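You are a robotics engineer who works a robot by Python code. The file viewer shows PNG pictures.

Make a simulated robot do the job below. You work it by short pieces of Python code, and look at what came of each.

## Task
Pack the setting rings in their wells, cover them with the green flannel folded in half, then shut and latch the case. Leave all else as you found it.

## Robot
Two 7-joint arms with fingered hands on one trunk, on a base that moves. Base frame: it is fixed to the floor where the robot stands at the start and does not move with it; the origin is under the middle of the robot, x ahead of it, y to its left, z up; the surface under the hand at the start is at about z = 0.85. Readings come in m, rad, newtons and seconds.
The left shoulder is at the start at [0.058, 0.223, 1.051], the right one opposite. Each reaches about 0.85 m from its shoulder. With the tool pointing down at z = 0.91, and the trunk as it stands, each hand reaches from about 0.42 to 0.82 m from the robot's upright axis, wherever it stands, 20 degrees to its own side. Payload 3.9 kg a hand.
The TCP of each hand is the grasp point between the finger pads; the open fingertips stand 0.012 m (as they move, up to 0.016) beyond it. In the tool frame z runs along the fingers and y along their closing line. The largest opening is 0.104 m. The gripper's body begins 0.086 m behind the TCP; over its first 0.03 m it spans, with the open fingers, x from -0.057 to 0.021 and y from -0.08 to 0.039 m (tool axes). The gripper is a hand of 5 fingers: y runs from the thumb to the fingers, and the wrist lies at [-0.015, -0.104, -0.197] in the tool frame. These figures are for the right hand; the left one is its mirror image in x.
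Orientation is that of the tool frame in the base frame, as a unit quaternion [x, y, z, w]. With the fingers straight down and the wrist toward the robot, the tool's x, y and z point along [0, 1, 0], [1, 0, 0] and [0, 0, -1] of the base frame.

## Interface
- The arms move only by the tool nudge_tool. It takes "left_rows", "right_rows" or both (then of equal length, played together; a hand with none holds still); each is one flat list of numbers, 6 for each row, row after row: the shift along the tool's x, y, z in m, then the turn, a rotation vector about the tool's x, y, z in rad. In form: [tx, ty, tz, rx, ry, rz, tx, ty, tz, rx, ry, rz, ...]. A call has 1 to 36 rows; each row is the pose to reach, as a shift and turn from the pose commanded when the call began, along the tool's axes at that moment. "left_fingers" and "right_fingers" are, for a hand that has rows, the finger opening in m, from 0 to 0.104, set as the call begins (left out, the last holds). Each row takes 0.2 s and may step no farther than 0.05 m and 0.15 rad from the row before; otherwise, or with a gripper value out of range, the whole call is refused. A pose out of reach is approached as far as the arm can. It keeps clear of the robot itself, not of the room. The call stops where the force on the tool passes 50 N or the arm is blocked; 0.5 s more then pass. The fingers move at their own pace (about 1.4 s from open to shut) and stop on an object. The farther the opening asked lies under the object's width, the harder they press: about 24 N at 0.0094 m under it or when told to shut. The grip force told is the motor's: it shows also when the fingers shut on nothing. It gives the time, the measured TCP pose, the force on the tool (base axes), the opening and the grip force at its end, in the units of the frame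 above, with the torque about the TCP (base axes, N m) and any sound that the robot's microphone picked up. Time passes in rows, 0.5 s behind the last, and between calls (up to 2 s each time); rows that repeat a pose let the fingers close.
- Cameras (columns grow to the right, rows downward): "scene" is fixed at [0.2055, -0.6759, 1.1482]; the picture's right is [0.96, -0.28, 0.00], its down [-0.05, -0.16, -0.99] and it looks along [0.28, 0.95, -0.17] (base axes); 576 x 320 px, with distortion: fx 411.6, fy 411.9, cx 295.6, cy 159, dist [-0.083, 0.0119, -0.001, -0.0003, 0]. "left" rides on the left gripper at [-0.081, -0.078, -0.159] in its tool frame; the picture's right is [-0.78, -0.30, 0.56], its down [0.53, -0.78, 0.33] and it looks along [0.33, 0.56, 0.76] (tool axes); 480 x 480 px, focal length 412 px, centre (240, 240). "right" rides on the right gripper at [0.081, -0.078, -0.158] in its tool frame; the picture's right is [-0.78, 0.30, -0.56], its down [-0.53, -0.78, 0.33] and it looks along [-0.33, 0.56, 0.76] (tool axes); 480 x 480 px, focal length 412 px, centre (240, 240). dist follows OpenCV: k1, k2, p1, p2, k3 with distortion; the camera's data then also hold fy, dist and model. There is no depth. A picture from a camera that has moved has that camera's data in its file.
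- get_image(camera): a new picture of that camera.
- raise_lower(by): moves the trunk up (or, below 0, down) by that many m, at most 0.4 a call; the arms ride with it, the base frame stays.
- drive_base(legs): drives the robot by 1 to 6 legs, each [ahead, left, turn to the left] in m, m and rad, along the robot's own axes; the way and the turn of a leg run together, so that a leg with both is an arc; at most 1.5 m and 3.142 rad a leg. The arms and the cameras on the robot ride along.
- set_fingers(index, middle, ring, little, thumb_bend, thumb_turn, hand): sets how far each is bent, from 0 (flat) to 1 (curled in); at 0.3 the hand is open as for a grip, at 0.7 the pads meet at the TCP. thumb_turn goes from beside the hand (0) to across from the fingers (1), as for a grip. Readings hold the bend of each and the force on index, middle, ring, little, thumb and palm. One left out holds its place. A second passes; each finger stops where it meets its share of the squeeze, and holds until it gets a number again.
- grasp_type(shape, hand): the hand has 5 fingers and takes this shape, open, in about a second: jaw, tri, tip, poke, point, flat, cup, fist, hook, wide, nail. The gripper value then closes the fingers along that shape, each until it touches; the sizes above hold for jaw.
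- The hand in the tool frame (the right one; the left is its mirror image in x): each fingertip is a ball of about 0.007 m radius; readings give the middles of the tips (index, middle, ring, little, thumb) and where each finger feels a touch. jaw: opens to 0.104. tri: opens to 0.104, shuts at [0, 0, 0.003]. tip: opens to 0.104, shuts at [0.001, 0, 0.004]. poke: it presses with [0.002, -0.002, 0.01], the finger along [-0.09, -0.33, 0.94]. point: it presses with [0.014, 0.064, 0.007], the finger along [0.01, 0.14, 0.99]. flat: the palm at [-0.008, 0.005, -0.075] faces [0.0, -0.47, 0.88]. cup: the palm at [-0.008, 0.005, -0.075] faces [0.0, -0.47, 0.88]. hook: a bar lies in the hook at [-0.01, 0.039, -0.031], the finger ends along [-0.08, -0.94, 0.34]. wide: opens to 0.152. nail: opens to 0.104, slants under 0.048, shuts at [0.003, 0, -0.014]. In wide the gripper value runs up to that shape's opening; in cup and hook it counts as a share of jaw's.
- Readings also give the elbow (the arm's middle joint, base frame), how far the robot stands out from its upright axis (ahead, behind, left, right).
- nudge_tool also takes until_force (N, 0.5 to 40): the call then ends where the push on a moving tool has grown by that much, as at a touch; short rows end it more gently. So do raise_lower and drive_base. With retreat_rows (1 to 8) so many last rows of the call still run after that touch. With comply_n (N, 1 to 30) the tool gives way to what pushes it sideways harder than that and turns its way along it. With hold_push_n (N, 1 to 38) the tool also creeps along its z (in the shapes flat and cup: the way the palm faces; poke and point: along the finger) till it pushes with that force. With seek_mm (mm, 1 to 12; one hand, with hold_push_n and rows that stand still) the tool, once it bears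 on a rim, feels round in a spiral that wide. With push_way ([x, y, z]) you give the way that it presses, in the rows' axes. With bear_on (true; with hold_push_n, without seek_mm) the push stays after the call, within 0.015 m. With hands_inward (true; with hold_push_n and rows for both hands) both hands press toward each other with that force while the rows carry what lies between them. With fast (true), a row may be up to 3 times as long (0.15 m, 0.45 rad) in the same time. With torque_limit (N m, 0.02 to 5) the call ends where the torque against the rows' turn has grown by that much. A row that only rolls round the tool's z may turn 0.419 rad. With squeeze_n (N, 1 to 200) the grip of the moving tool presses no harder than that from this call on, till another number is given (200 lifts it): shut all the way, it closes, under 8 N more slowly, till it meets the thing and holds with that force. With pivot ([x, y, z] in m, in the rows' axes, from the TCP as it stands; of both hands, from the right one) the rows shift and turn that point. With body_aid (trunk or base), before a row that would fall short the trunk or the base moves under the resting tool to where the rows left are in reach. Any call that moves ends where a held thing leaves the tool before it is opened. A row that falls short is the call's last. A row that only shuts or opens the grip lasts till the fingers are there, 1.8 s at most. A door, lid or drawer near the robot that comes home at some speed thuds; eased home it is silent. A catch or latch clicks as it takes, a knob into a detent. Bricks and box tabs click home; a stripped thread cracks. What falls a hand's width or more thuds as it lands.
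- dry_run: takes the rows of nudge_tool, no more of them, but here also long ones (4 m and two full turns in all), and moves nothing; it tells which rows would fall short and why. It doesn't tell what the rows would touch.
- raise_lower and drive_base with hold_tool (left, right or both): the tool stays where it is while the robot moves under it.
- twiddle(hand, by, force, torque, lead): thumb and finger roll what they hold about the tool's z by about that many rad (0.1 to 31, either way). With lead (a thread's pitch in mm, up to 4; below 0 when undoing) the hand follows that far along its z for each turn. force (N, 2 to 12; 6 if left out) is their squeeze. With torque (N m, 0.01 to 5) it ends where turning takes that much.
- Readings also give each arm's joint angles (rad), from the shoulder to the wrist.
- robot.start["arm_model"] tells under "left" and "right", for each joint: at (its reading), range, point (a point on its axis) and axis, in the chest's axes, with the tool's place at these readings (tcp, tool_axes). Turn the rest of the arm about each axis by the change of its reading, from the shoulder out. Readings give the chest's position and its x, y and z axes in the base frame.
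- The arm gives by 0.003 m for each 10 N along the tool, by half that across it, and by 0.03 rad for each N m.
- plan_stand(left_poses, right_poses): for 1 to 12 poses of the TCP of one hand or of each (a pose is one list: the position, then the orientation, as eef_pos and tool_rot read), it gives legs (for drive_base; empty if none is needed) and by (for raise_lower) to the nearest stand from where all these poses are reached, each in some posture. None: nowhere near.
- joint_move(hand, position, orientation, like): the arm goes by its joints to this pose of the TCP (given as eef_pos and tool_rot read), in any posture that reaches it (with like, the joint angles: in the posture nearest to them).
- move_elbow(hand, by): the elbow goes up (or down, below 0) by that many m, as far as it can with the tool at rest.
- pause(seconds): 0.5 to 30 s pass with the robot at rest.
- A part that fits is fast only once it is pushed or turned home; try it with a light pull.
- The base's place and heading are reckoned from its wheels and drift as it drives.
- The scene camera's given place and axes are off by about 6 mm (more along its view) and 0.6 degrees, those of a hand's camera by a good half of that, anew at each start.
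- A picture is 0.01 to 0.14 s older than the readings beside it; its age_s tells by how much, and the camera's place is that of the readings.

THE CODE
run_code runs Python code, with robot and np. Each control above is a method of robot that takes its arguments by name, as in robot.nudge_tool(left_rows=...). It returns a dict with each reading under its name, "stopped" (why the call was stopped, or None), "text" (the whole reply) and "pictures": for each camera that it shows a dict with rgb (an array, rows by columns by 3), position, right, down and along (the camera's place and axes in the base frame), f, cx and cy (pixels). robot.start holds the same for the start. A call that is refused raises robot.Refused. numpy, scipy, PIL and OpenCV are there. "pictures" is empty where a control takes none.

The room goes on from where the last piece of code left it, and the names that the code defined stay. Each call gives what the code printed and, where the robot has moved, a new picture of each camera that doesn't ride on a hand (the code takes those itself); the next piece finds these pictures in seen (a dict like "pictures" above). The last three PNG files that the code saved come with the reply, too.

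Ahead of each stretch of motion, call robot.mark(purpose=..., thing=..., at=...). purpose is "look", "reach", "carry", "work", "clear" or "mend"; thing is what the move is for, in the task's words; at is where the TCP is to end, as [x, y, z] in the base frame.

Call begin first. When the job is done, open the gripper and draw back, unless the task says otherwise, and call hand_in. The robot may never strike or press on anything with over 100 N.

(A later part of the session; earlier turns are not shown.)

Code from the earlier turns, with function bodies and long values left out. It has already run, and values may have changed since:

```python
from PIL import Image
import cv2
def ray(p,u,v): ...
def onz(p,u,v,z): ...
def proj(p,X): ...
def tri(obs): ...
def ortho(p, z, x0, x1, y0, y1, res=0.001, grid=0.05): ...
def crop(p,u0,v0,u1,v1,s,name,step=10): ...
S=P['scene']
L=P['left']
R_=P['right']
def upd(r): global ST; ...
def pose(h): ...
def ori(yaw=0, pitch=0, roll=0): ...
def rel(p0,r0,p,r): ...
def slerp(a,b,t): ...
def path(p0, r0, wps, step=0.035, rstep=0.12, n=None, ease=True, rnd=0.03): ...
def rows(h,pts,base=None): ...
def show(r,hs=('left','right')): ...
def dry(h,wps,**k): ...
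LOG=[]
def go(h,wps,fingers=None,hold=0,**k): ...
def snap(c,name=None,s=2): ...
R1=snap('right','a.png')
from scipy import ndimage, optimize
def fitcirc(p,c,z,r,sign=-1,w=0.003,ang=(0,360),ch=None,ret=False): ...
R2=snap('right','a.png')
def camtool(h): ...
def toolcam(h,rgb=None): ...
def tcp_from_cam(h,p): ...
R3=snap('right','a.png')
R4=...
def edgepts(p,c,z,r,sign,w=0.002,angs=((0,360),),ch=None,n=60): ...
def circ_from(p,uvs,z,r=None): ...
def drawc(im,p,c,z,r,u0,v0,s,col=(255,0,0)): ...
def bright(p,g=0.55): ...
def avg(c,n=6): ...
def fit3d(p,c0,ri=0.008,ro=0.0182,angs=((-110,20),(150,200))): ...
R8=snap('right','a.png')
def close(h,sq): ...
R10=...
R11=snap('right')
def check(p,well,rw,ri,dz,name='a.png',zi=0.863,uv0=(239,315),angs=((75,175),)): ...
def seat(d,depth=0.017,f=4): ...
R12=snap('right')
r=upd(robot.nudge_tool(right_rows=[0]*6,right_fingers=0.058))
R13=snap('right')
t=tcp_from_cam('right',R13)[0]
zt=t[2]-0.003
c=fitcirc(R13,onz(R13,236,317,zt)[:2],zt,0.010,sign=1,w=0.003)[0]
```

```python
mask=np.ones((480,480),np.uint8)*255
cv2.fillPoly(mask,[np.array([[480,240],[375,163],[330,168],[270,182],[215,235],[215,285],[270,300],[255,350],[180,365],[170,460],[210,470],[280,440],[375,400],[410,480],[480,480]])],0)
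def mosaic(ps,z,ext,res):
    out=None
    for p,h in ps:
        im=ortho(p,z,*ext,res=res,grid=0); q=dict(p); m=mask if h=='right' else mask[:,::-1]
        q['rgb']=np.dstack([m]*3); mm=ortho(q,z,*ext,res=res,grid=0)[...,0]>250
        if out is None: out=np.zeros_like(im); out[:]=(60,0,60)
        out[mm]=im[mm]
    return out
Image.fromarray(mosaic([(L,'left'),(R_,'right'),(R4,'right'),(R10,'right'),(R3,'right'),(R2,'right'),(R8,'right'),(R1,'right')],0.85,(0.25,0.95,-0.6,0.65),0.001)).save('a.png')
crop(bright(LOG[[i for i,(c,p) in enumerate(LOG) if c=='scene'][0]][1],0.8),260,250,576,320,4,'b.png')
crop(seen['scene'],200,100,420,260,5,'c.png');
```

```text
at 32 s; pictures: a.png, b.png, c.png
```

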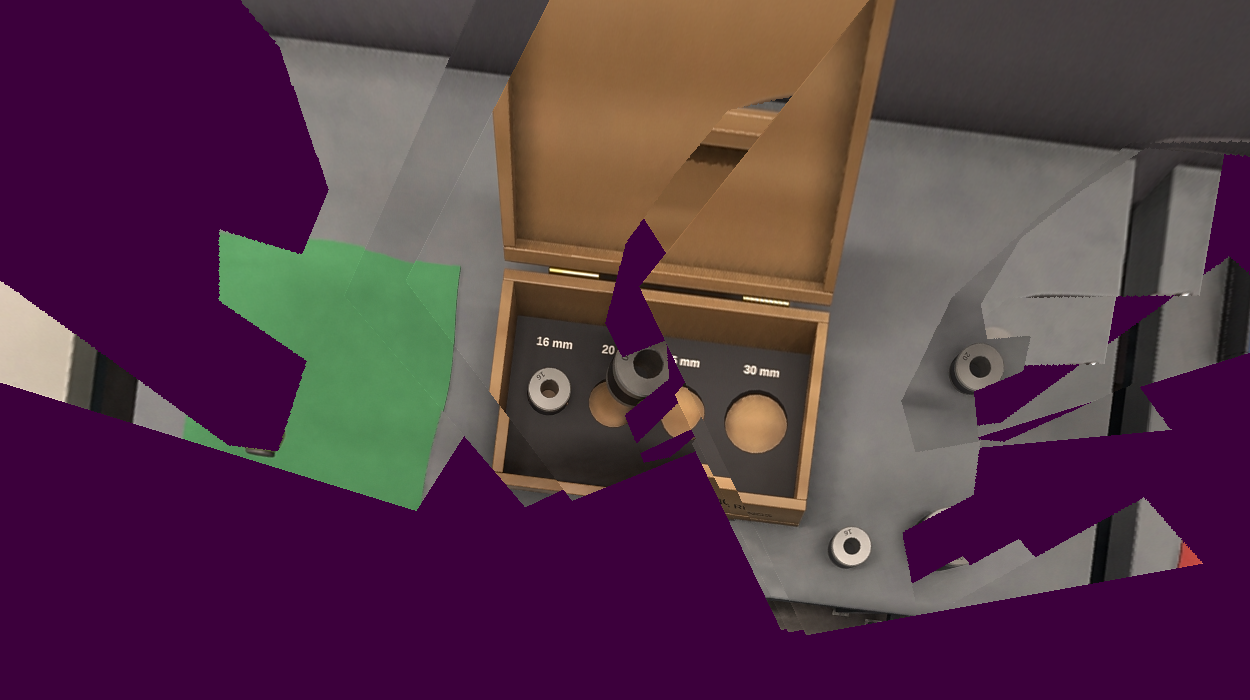

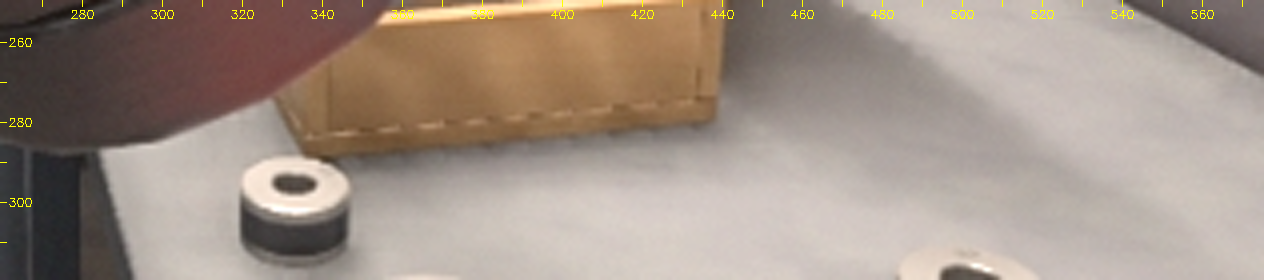

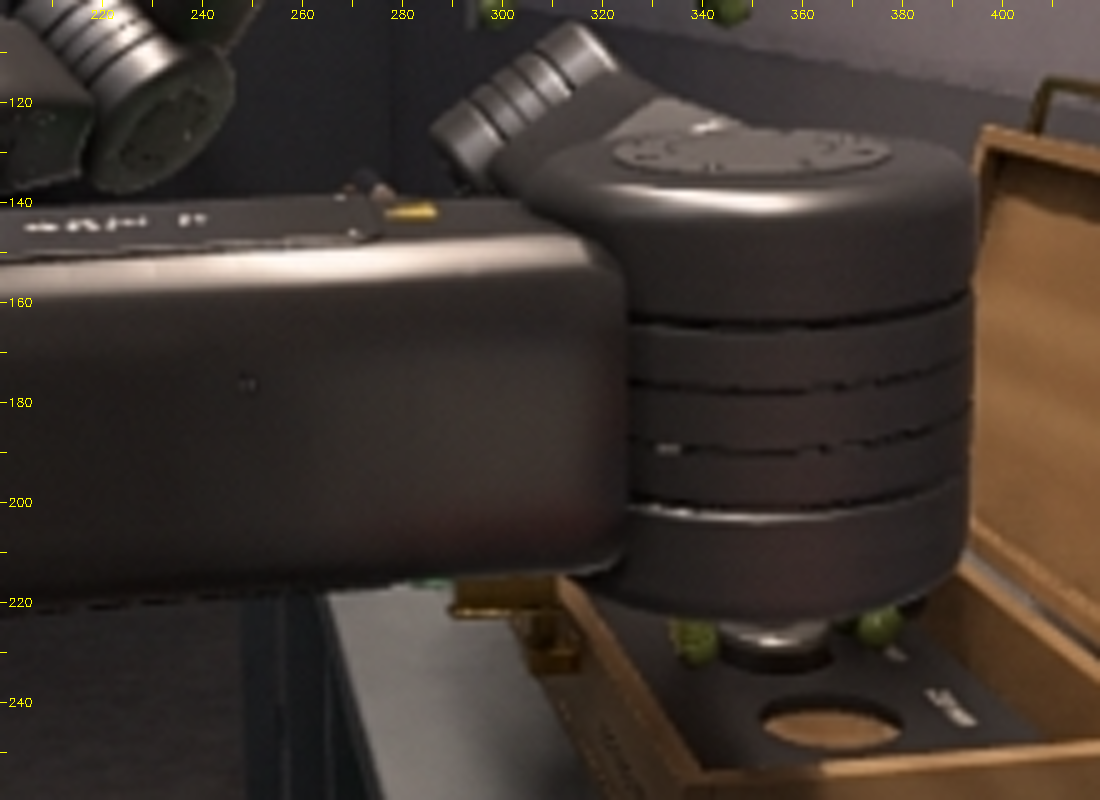

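```python
robot.mark(purpose='reach',thing='30 mm setting ring',at=[0.408,-0.289,0.868])
p,rr=pose('right')
r=go('right',[(p+[-0.005,-0.005,0.065],rr),([0.445,-0.085,0.975],ori(-7))],step=0.04)
R14=snap('right','a.png')
r=go('right',[([0.42,-0.22,0.975],ori(-22)),([0.409,-0.289,0.94],ori(-32))],step=0.04,fingers=0.08)
R15=snap('right','b.png')
crop(bright(R14,0.7),0,180,180,420,5,'c.png');
```

```text
t 33.0 stopped: stopped in row 2 (right hand): the held thing left the tool; the commanded pose is now the measured one
right pos [0.5377, 0.0417, 0.8897] yaw/roll/pitch [4.5 0.1 0.1] F [0.6, -0.2, 0.4] w 0.0583 grip 0.1 ff [0.1, 0.1, 0.0, 0.1, 0.0, 0.1]
t 36.0 stopped: None
right pos [0.4062, -0.2894, 0.9388] yaw/roll/pitch [-31.8   0.4   0.1] F [-0.6, -0.3, -1.0] w 0.0821 grip 0.1 ff [0.0, 0.0, 0.0, 0.0, 0.1, 0.1]
at 36 s; pictures: scene, a.png, b.png, c.png
```

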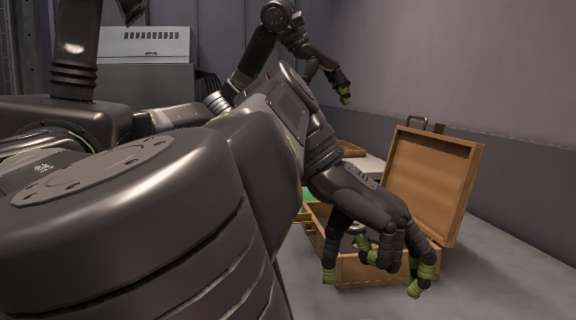

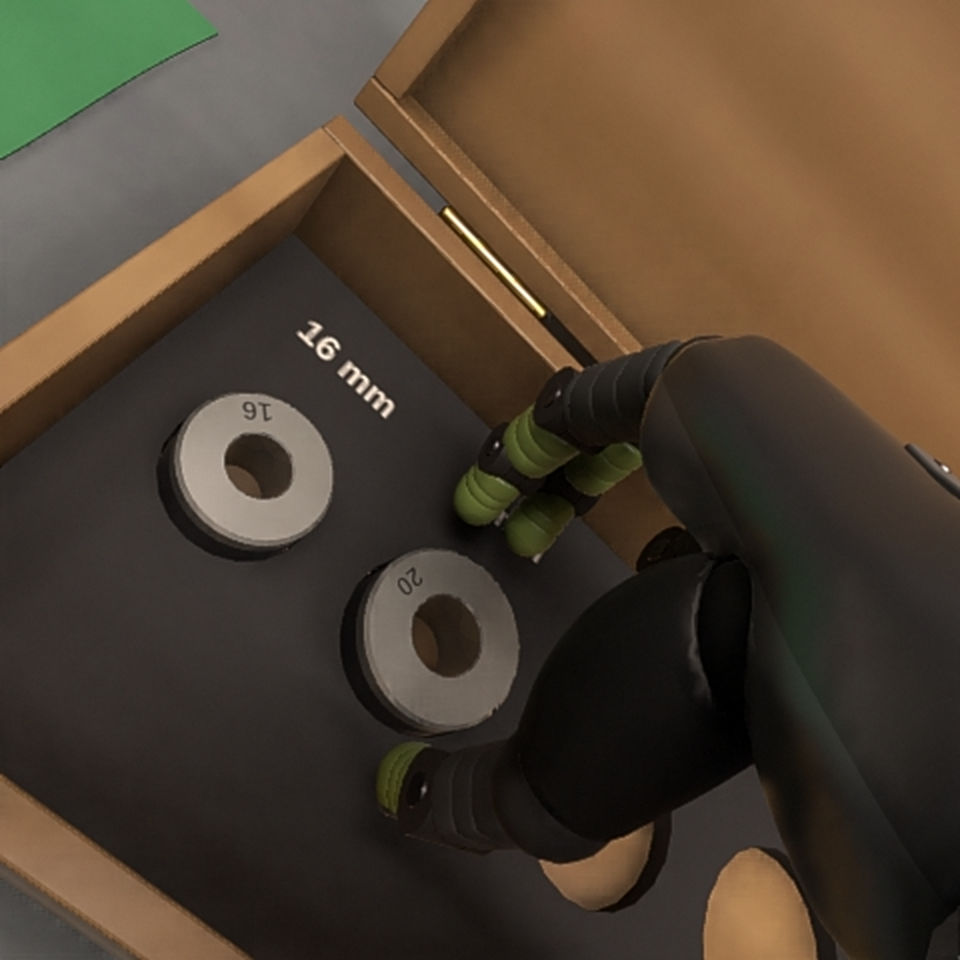

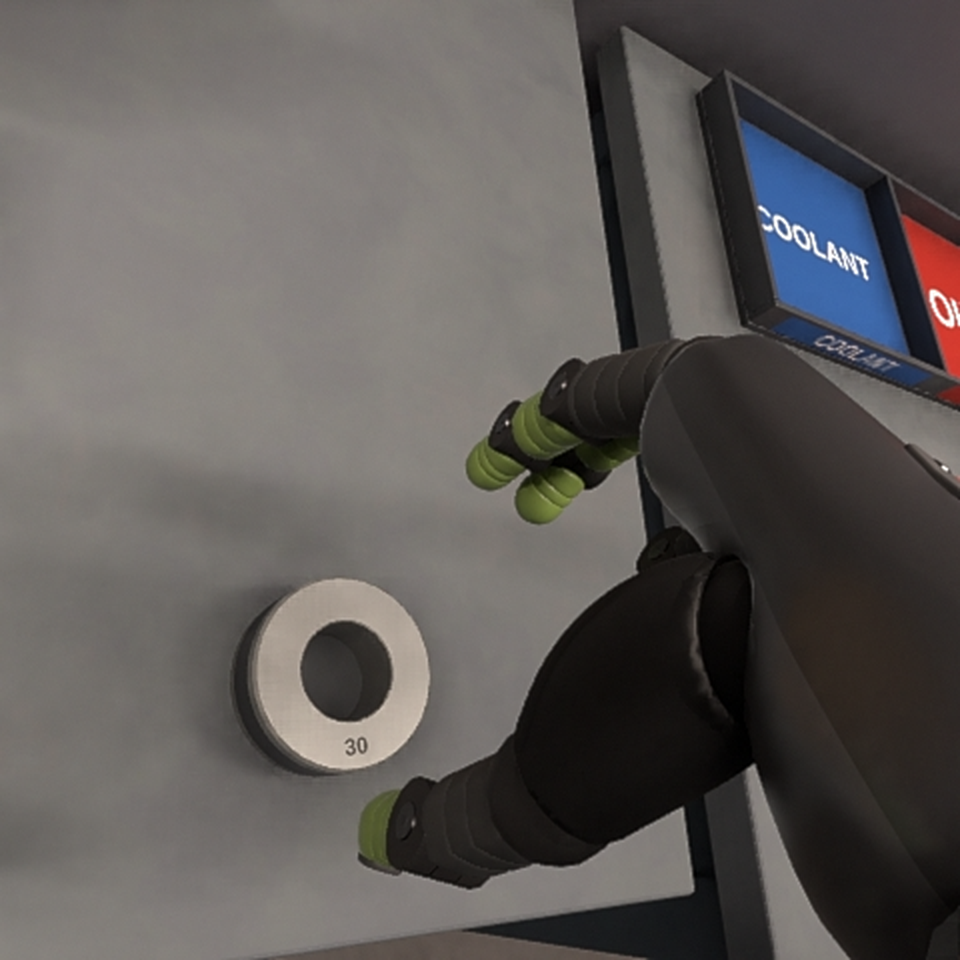

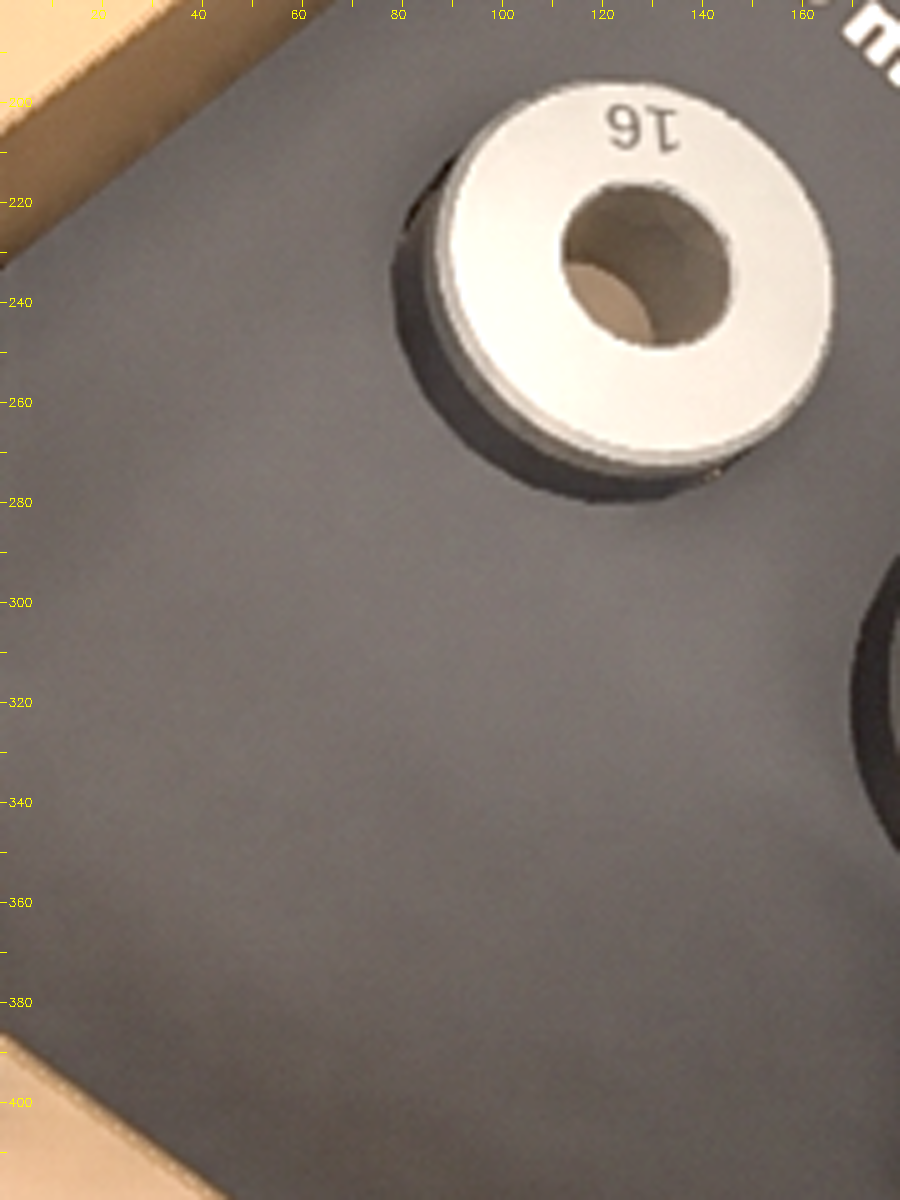

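```python
Sn=avg('scene',4)
a=S['rgb'][110:300,380:500].astype(np.float32).mean(2); b=Sn['rgb'][110:300,380:500].astype(np.float32).mean(2)
print('lid shift px',cv2.phaseCorrelate(a[:135,45:],b[:135,45:]))
Image.fromarray(np.hstack([cv2.resize(x['rgb'][100:320,280:500],None,fx=3,fy=3,interpolation=cv2.INTER_CUBIC) for x in (S,Sn)])).save('a.png')
Image.fromarray(ortho(R15,0.85,0.25,0.85,-0.75,-0.1,res=0.0008)).save('b.png')
Ln=snap('left','c.png')
print(fitcirc(R15,[0.4086,-0.2894],0.868,0.015,sign=1,w=0.004),fitcirc(R15,[0.4086,-0.2894],0.868,0.028,sign=-1,w=0.004),tcp_from_cam('right',R15)[0])
```

```text
pos spread [0. 0. 0.]
lid shift px ((0.6036398641557597, 0.49768269103006446), 0.764297257034867)
(array([ 0.4078, -0.2911]), np.float64(0.015036252703489732), np.float64(5.564173294361069e-06)) (array([ 0.4079, -0.2912]), np.float64(0.02824775156014927), np.float64(8.077234782733617e-06)) [ 0.406  -0.2903  0.9401]
at 36 s; pictures: a.png, b.png, c.png
```

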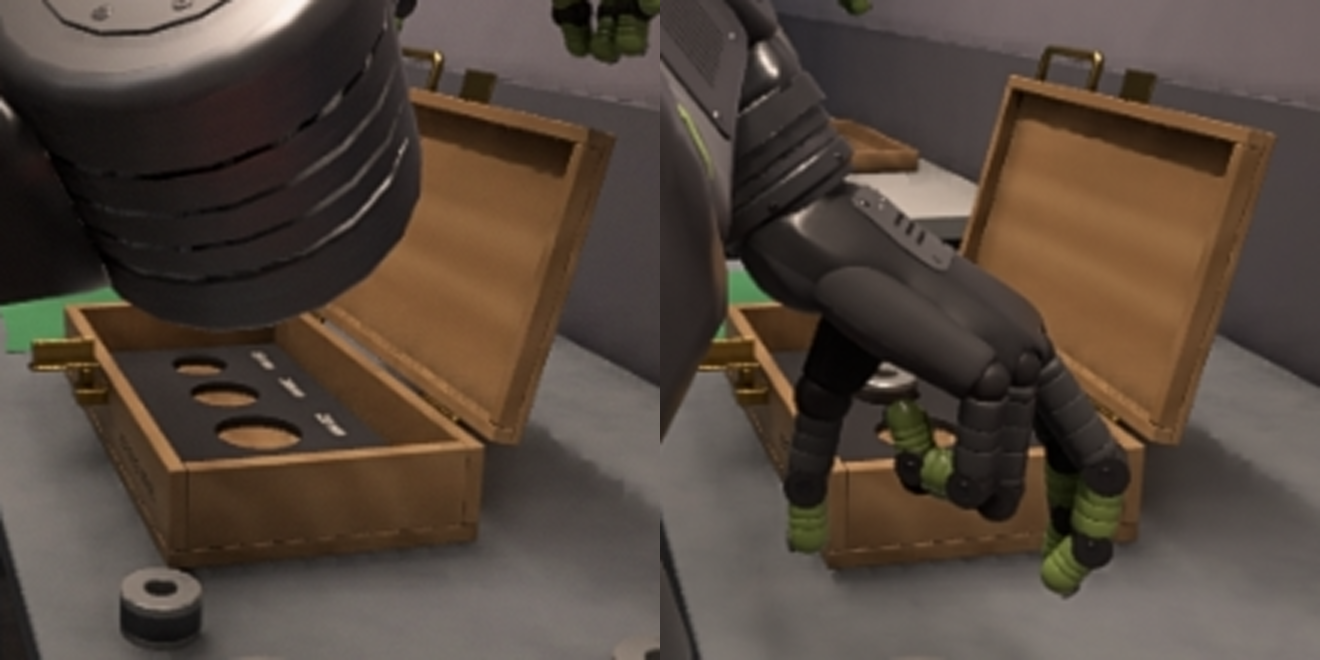

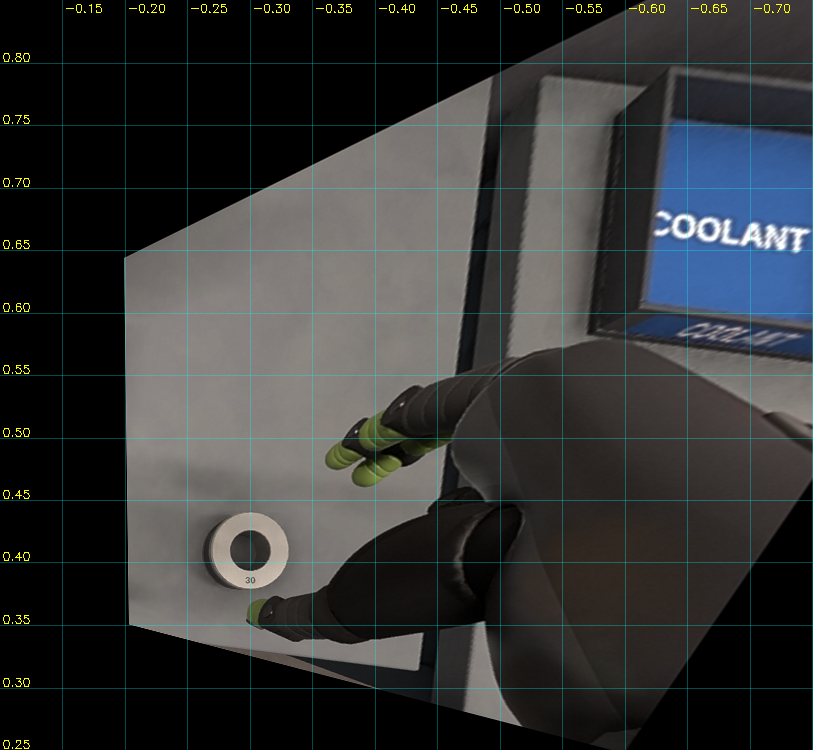

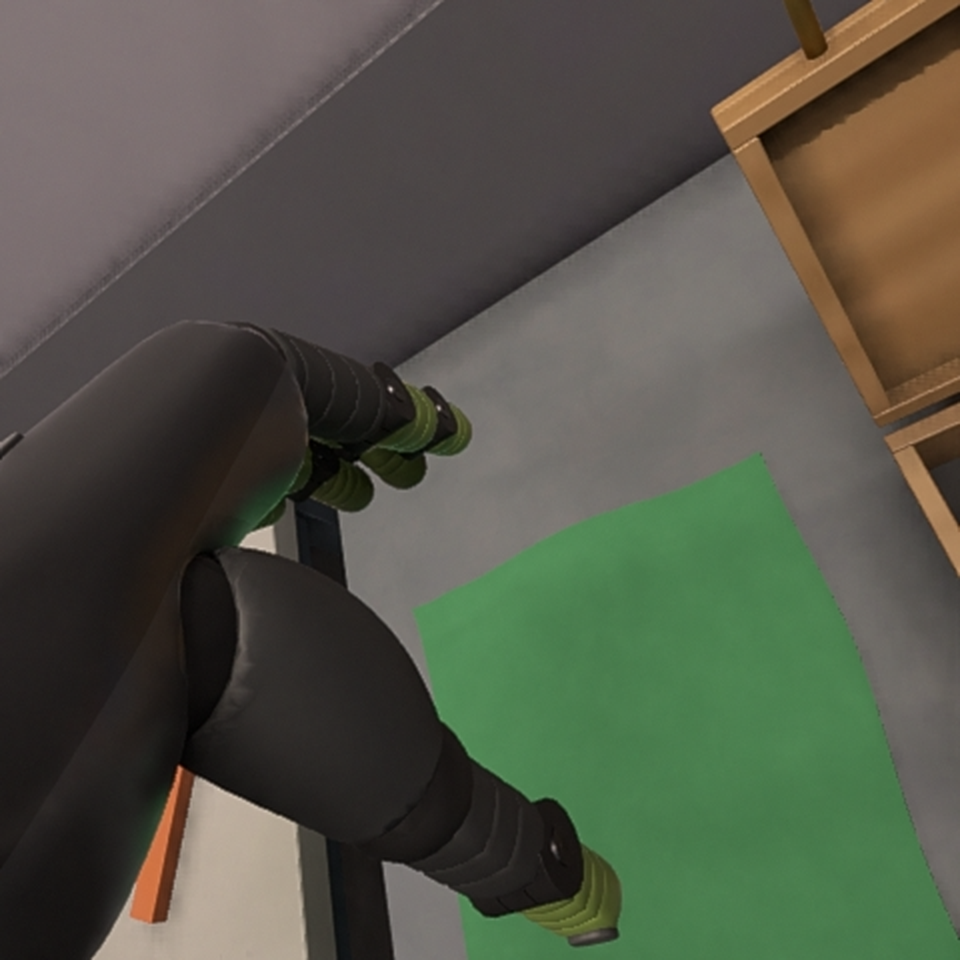

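```python
r=go('right',[([0.408,-0.2905,0.90],ori(-26)),([0.408,-0.2905,0.8675],ori(-24))],step=0.025,rnd=0.015)
assert r['stopped'] is None
r=close('right',18)
R16=snap('right','b.png')
assert 0.04<r['right_width']<0.06
p,rr=pose('right')
robot.mark(purpose='carry',thing='30 mm setting ring',at=[0.522,-0.105,0.882])
r=go('right',[(p+[0,0.005,0.07],rr),([0.43,-0.14,0.965],ori(-8))],step=0.035)
R17=snap('right','a.png')
crop(bright(R17,0.7),0,100,160,340,5,'c.png');
```

```text
t 38.0 stopped: None
right pos [0.4127, -0.2889, 0.869] yaw/roll/pitch [-24.   -0.2  -0.4] F [-1.0, 0.4, 0.3] w 0.0821 grip 0.0 ff [0.0, 0.1, 0.1, 0.0, 0.0, 0.0]
t 40.1 stopped: None
right pos [0.4127, -0.2891, 0.8687] yaw/roll/pitch [-24.   -0.2  -0.4] F [2.3, -2.0, 0.4] w 0.0513 grip 18.0 ff [7.3, 8.1, 0.0, 0.1, 13.2, 0.0]
right_touch [[0.0076, 0.023, 0.0039], [-0.0077, 0.0232, 0.0034], None, None, [0.0002, -0.0338, 0.0031]]
[[0.0088, 0.0274, 0.0043], [-0.0082, 0.0279, 0.0039], [-0.0252, -0.0067, -0.0584], [-0.035, -0.0086, -0.065], [0.0009, -0.0384, 0.0032]]
t 42.8 stopped: None
right pos [0.4289, -0.1424, 0.9648] yaw/roll/pitch [-8.2  0.1 -0.1] F [-0.7, -0.6, -3.6] w 0.0484 grip 18.0 ff [8.6, 8.9, 0.0, 0.0, 17.3, 0.1]
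right_touch [[0.008, 0.0221, 0.0036], [-0.0095, 0.0219, 0.0033], None, None, [-0.0006, -0.0351, 0.0035]]
at 43 s; pictures: scene, b.png, a.png, c.png
```

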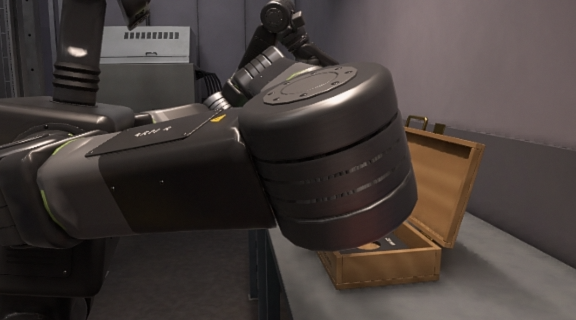

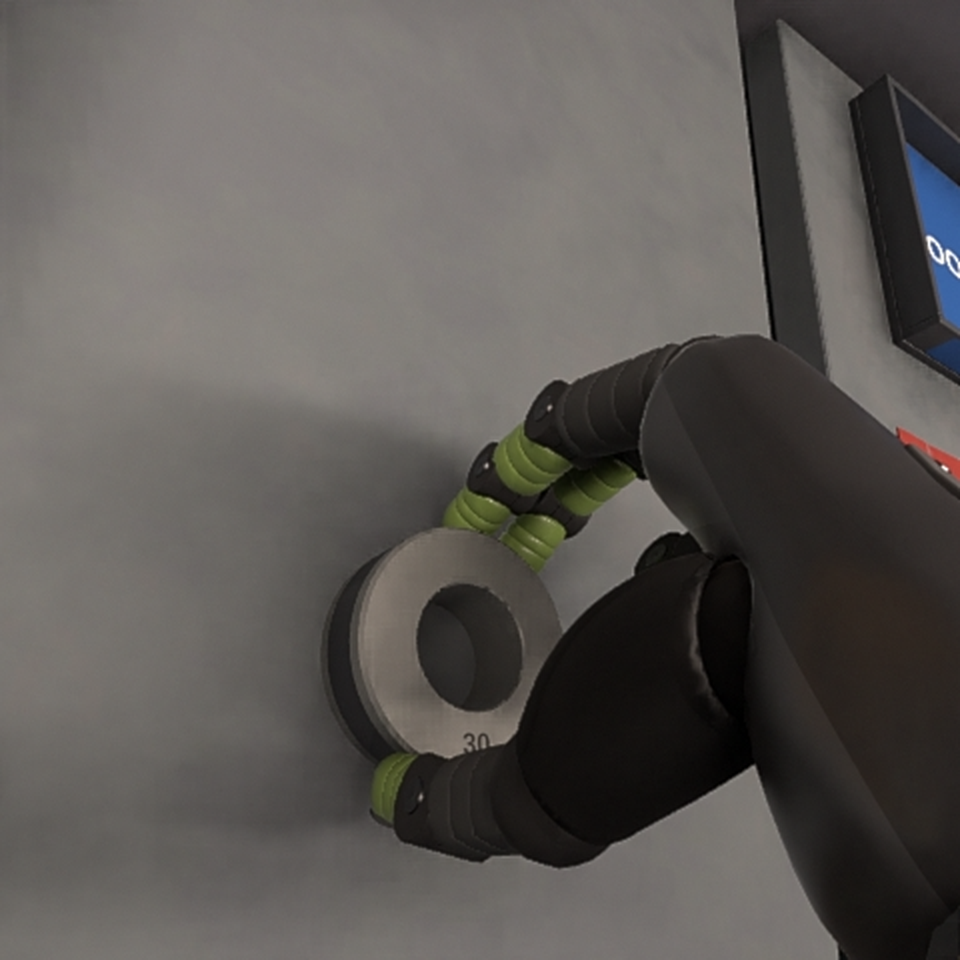

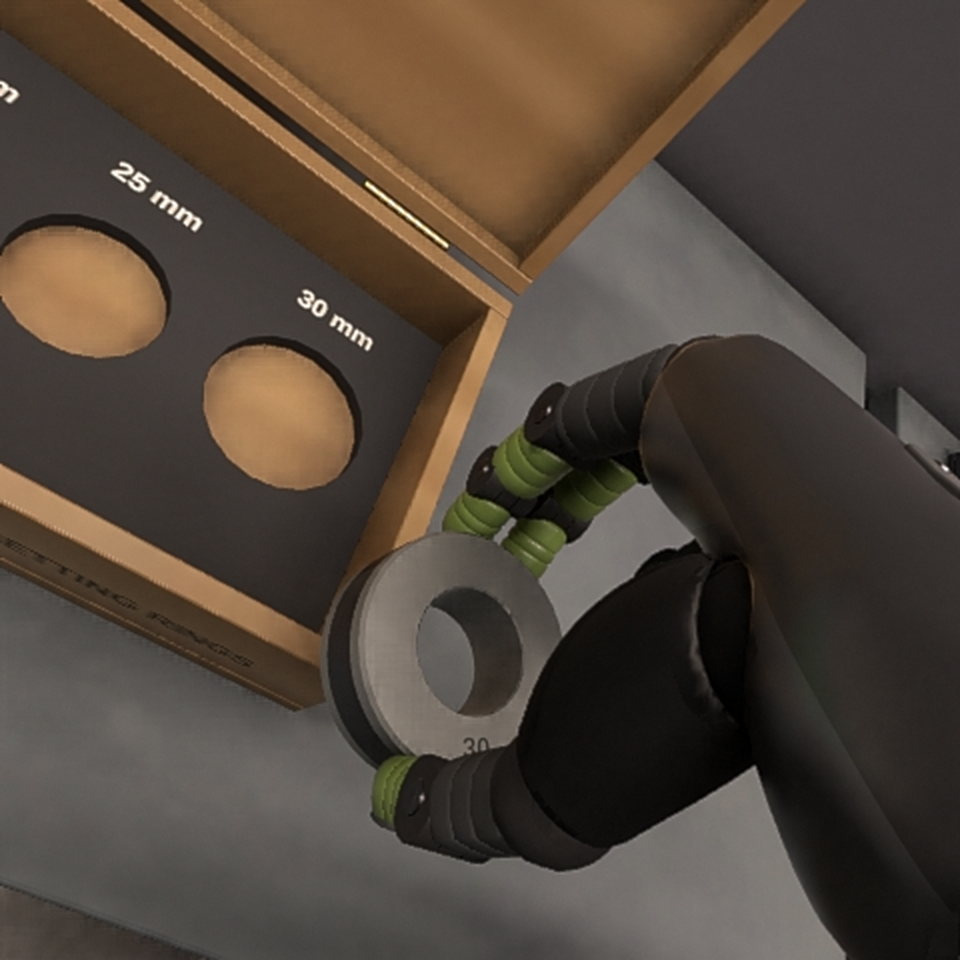

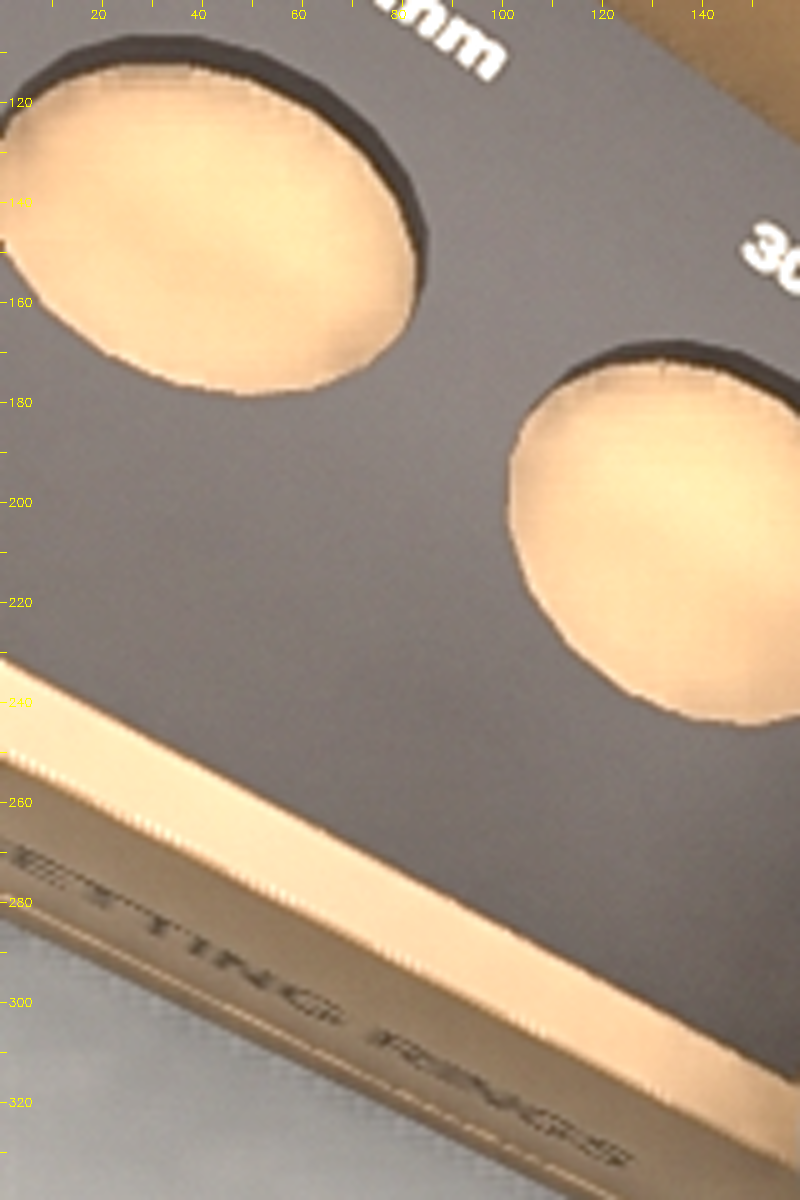

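```python
t,tr=tcp_from_cam('right',R17); zt=t[2]-0.002
c,rb,_=fitcirc(bright(R17),onz(R17,235,326,zt)[:2],zt,0.015,sign=1,w=0.003); print(t,c,rb)
a=edgepts(R17,[0.521,-0.105],0.863,0.030,-1,0.003,((110,250),)); b=edgepts(R17,[0.521,-0.105],0.863,0.030,1,0.003,((-50,50),))
w=circ_from(R17,np.vstack([a,b]),0.863); print(w)
p,rr=pose('right'); d=w[0][:2]-c; print(d,p)
tgt=np.r_[p[:2]+d,0.893]
r=go('right',[(np.r_[tgt[:2]+[-0.005,0],0.945],rr),(tgt,rr)],step=0.03,rnd=0.02)
R18=snap('right'); d=check(R18,w[0][:2],0.030,0.015,-0.002,uv0=(235,326))
```

```text
[ 0.4298 -0.1432  0.9654] [ 0.4251 -0.1436] 0.014852370058328805
(array([ 0.5228, -0.1055,  0.0303]), np.float64(0.0001437352623565799))
[0.0977 0.0381] [ 0.4289 -0.1424  0.9648]
t 44.8 stopped: None
right pos [0.5253, -0.1032, 0.8898] yaw/roll/pitch [-8.2 -0.1  0.2] F [-0.1, -0.2, -3.6] w 0.0474 grip 18.4 ff [7.8, 9.3, 0.1, 0.0, 17.1, 0.1]
right_touch [[0.0085, 0.023, 0.0037], [-0.0089, 0.0222, 0.0039], None, None, [-0.001, -0.0348, 0.0026]]
tcp [ 0.5273 -0.104   0.8911] ring [ 0.5226 -0.1049] 0.014723877979260511 well [ 0.5224 -0.1049] delta [-0.0002  0.0001]
at 45 s; pictures: scene, a.png
```

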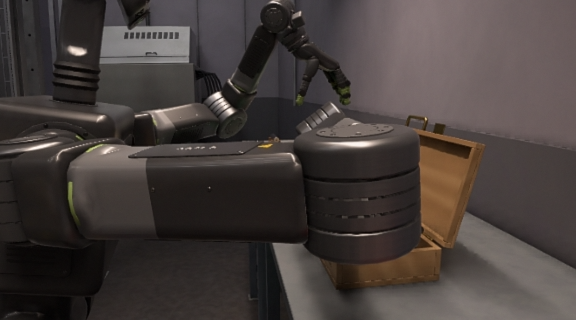

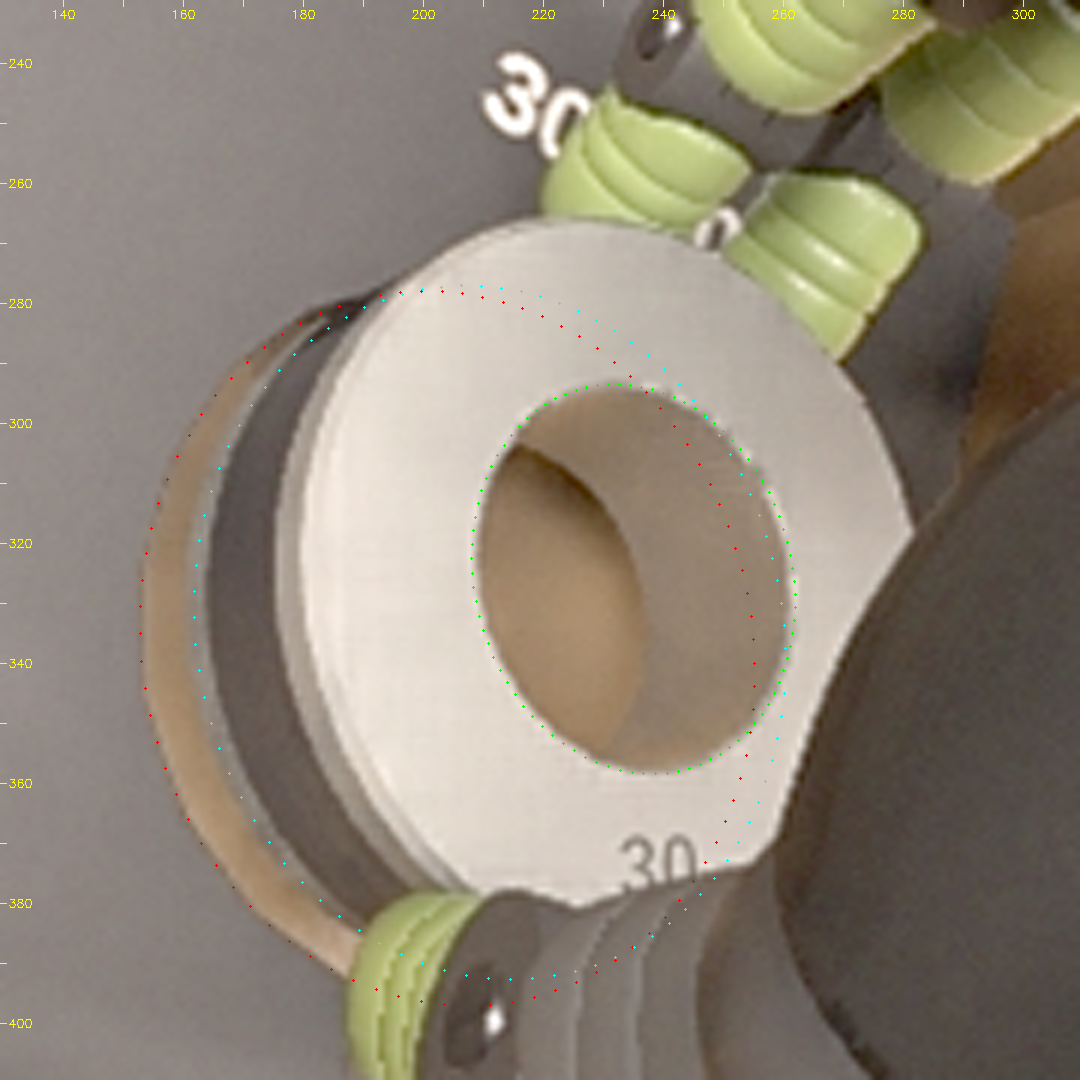

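```python
r=seat([-0.0012,0.0003],depth=0.0145,f=5)
R19=snap('right'); crop(bright(R19),130,230,310,410,6,'a.png');
```

```text
t 46.8 stopped: stopped in row 6 (right hand): the force on the tool changed by as much as was asked; the commanded pose now lies on the row's line, as far along as the tool got
right pos [0.525, -0.1034, 0.8822] yaw/roll/pitch [-8.3 -0.1  0.4] F [0.5, 0.3, -2.3] w 0.0474 grip 18.1 ff [8.5, 10.7, 0.0, 0.0, 17.0, 0.0]
right_touch [[0.0077, 0.0219, 0.0037], [-0.0096, 0.023, 0.006], None, None, [-0.0001, -0.0354, 0.0039]]
at 47 s; pictures: scene, a.png
```

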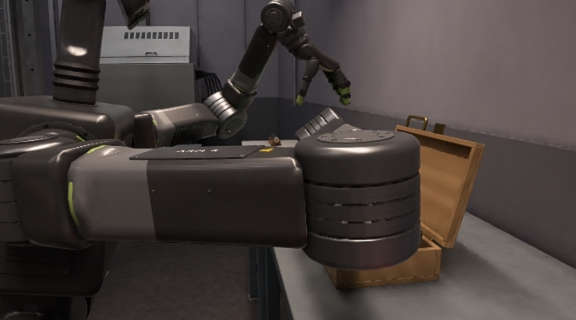

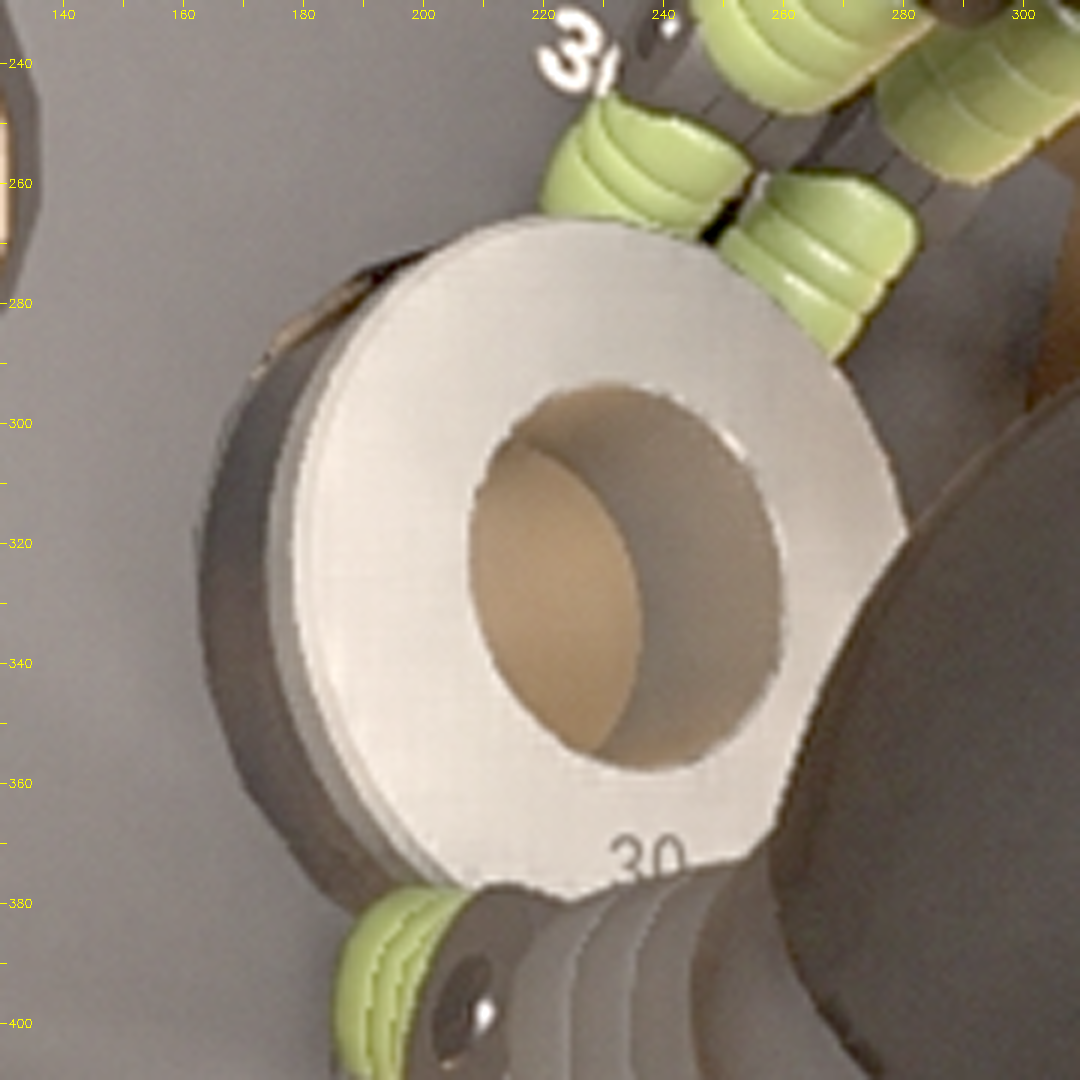

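```python
robot.mark(purpose='clear',thing='30 mm setting ring',at=[0.525,-0.103,0.885])
p,rr=pose('right')
r=upd(robot.nudge_tool(right_rows=[0]*6+[0,0,-0.003,0,0,0],right_fingers=0.07)); show(r,('right',))
R20=snap('right'); crop(bright(R20),90,190,310,430,4,'a.png')
t=tcp_from_cam('right',R20)[0]; zt=0.878; c=fitcirc(R20,onz(R20,229,329,zt)[:2],zt,0.015,sign=1,w=0.003)[0]
print(t,fit3d(R20,np.r_[c,zt],ri=0.015,ro=0.0282,angs=((-30,70),)))
for i,(c,p) in enumerate(LOG): print(i,c,p['position'])
```

```text
t 48.6 stopped: None
right pos [0.5244, -0.1033, 0.8855] yaw/roll/pitch [-8.1 -0.1  0.3] F [-0.2, -0.6, -0.4] w 0.0721 grip 0.0 ff [0.1, 0.8, 0.1, 0.0, 0.3, 0.0]
right_touch [None, [-0.0081, 0.0651, -0.0213], None, None, None]
[ 0.5258 -0.105   0.8846] (array([ 0.5202, -0.1036,  0.8814,  0.0107, -0.0417]), np.float64(0.0002201586085388424))
0 right [ 0.3375 -0.109   1.178 ]
1 scene [ 0.2055 -0.6759  1.1482]
2 right [ 0.3334 -0.106   1.0734]
3 right [ 0.3326 -0.1055  1.0255]
4 right [0.4509 0.1616 1.0873]
5 right [0.4598 0.1724 1.0458]
6 right [0.4583 0.1734 1.0405]
7 right [ 0.5142 -0.225   1.0699]
8 right [ 0.5177 -0.2262  1.0221]
9 right [0.4586 0.1141 1.0842]
10 right [0.454  0.117  1.0488]
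11 right [0.4535 0.1179 1.0394]
12 right [0.4539 0.1179 1.0392]
13 right [0.4537 0.117  1.0486]
14 right [ 0.3811 -0.1791  1.0985]
15 left [0.463  0.1665 1.282 ]
16 right [ 0.3746 -0.1845  1.0265]
17 right [ 0.3628 -0.0508  1.1237]
18 right [ 0.4592 -0.0111  1.0486]
19 right [ 0.4569 -0.0109  1.0389]
20 right [ 0.4578 -0.0119  1.0421]
at 49 s; pictures: scene, a.png
```

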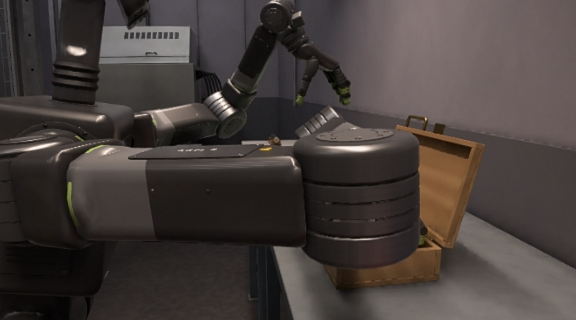

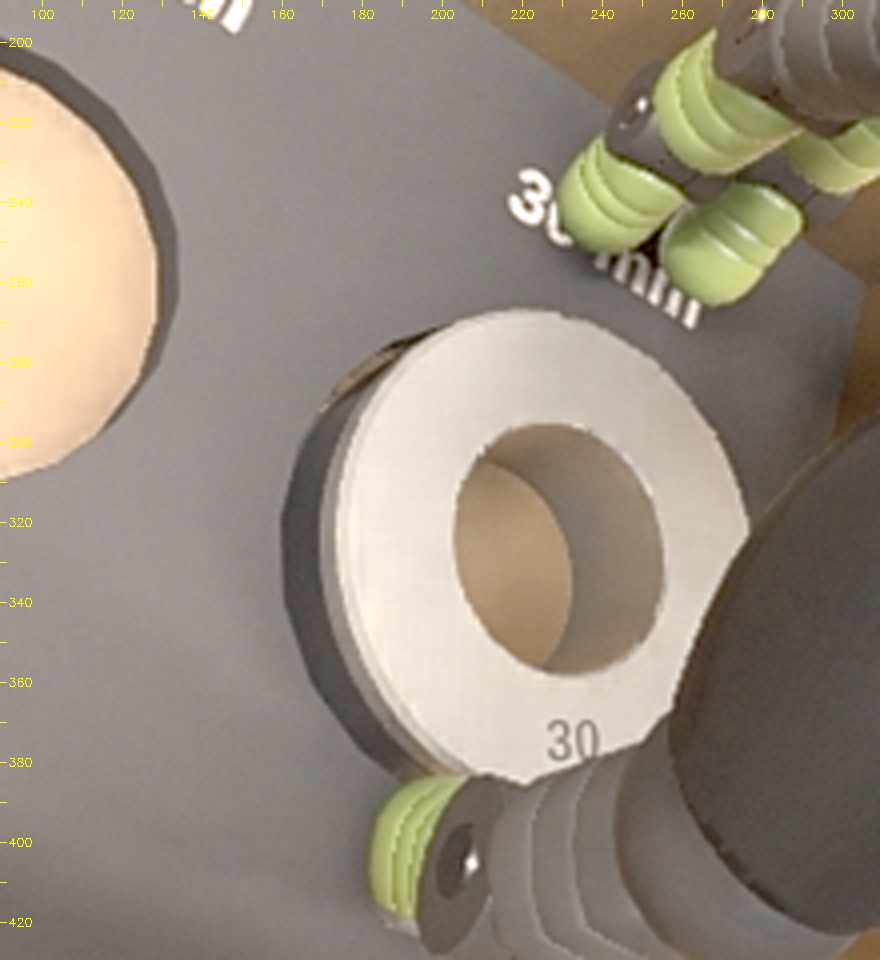

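```python
def green(p):
    a=p['rgb'].astype(float); return (a[...,1]-0.5*(a[...,0]+a[...,2]))/(a.sum(2)/3+10)
zt=0.85
print('far right', onz(L,382,227,zt), onz(R4,159.5,109.5,zt), onz(R10,87.5,52.5,zt), onz(R14,108.5,17.5,zt))
print('tri',tri([(L,382,227),(R4,159.5,109.5),(R10,87.5,52.5),(R14,108.5,17.5)]))
print('far left', onz(L,208,304.5,zt),'left edge',onz(L,234,479,zt),'right edge',onz(L,479,467,zt))
for z in (0.85,0.855,0.86): print(z,'near right',onz(S,281.5,217,z),'near left',onz(S,279,202,z))
Sn=avg('scene',4); crop(Sn,230,170,330,240,10,'a.png',step=5)
def dry2(lw,rw,n=None,**k):
    a=path(*pose('left'),lw,**k); b=path(*pose('right'),rw,**k); n=n or max(len(a),len(b))
    a=path(*pose('left'),lw,n=n,**k); b=path(*pose('right'),rw,n=n,**k)
    return robot.dry_run(left_rows=rows('left',a),right_rows=rows('right',b))['text']
p,rr=pose('right')
print(dry2([([0.595,0.44,1.0],ori(-20)),([0.595,0.44,0.868],ori(-20))],[(p+[-0.01,0,0.08],rr),([0.52,0.15,0.97],ori(4)),([0.565,0.235,0.95],ori(4)),([0.565,0.235,0.868],ori(4))]))
print(dry('left',[([0.76,0.27,1.09],ori(-60))]))
```

```text
far right [0.6811 0.1915 0.85  ] [0.6795 0.1904 0.85  ] [0.6841 0.1895 0.85  ] [0.679 0.189 0.85 ]
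tri (array([0.6837, 0.1907, 0.8469]), [0.0013, 0.0009, 0.0026, 0.0009])
far left [0.718  0.4367 0.85  ] left edge [0.5116 0.4678 0.85  ] right edge [0.447  0.2293 0.85  ]
0.85 near right [0.4396 0.2393 0.85  ] near left [0.4665 0.3708 0.85  ]
0.855 near right [0.4357 0.2239 0.855 ] near left [0.4622 0.3532 0.855 ]
0.86 near right [0.4318 0.2086 0.86  ] near left [0.4578 0.3357 0.86  ]
pos spread [0. 0. 0.]
right hand would fall short: row 15, 16, 17, 18 (row 15: the arm would meet the robot's body; short by 0.017 m and 0.0 rad; no clear posture reaches the last pose from here; it does with the base 0.1 m ahead and 0.0 to the left; it does with the tool turned by [0.262, 0.017, 0.0] rad about the base axes; with body_aid the robot looks for a place from which the rows are in reach)
left fingertips at the last pose, as now bent (base frame): [[0.647, 0.415, 0.868], [0.654, 0.431, 0.867], [0.661, 0.446, 0.871], [0.663, 0.461, 0.89], [0.539, 0.461, 0.869]]
right fingertips at the last pose, as now bent (base frame): [[0.605, 0.247, 0.863], [0.609, 0.23, 0.863], [0.56, 0.21, 0.923], [0.559, 0.198, 0.93], [0.522, 0.233, 0.864]]
left hand would fall short: row 8, 9, 10, 11 (row 8: the arm is stretched; short by 0.017 m and 0.07 rad; no clear posture reaches the last pose from here; it does with the base 0.2 m ahead and 0.0 to the left; with body_aid the robot looks for a place from which the rows are in reach)
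left fingertips at the last pose, as now bent (base frame): [[0.783, 0.217, 1.089], [0.798, 0.224, 1.088], [0.814, 0.232, 1.092], [0.825, 0.242, 1.112], [0.73, 0.321, 1.091]]
at 49 s; pictures: scene, a.png
```

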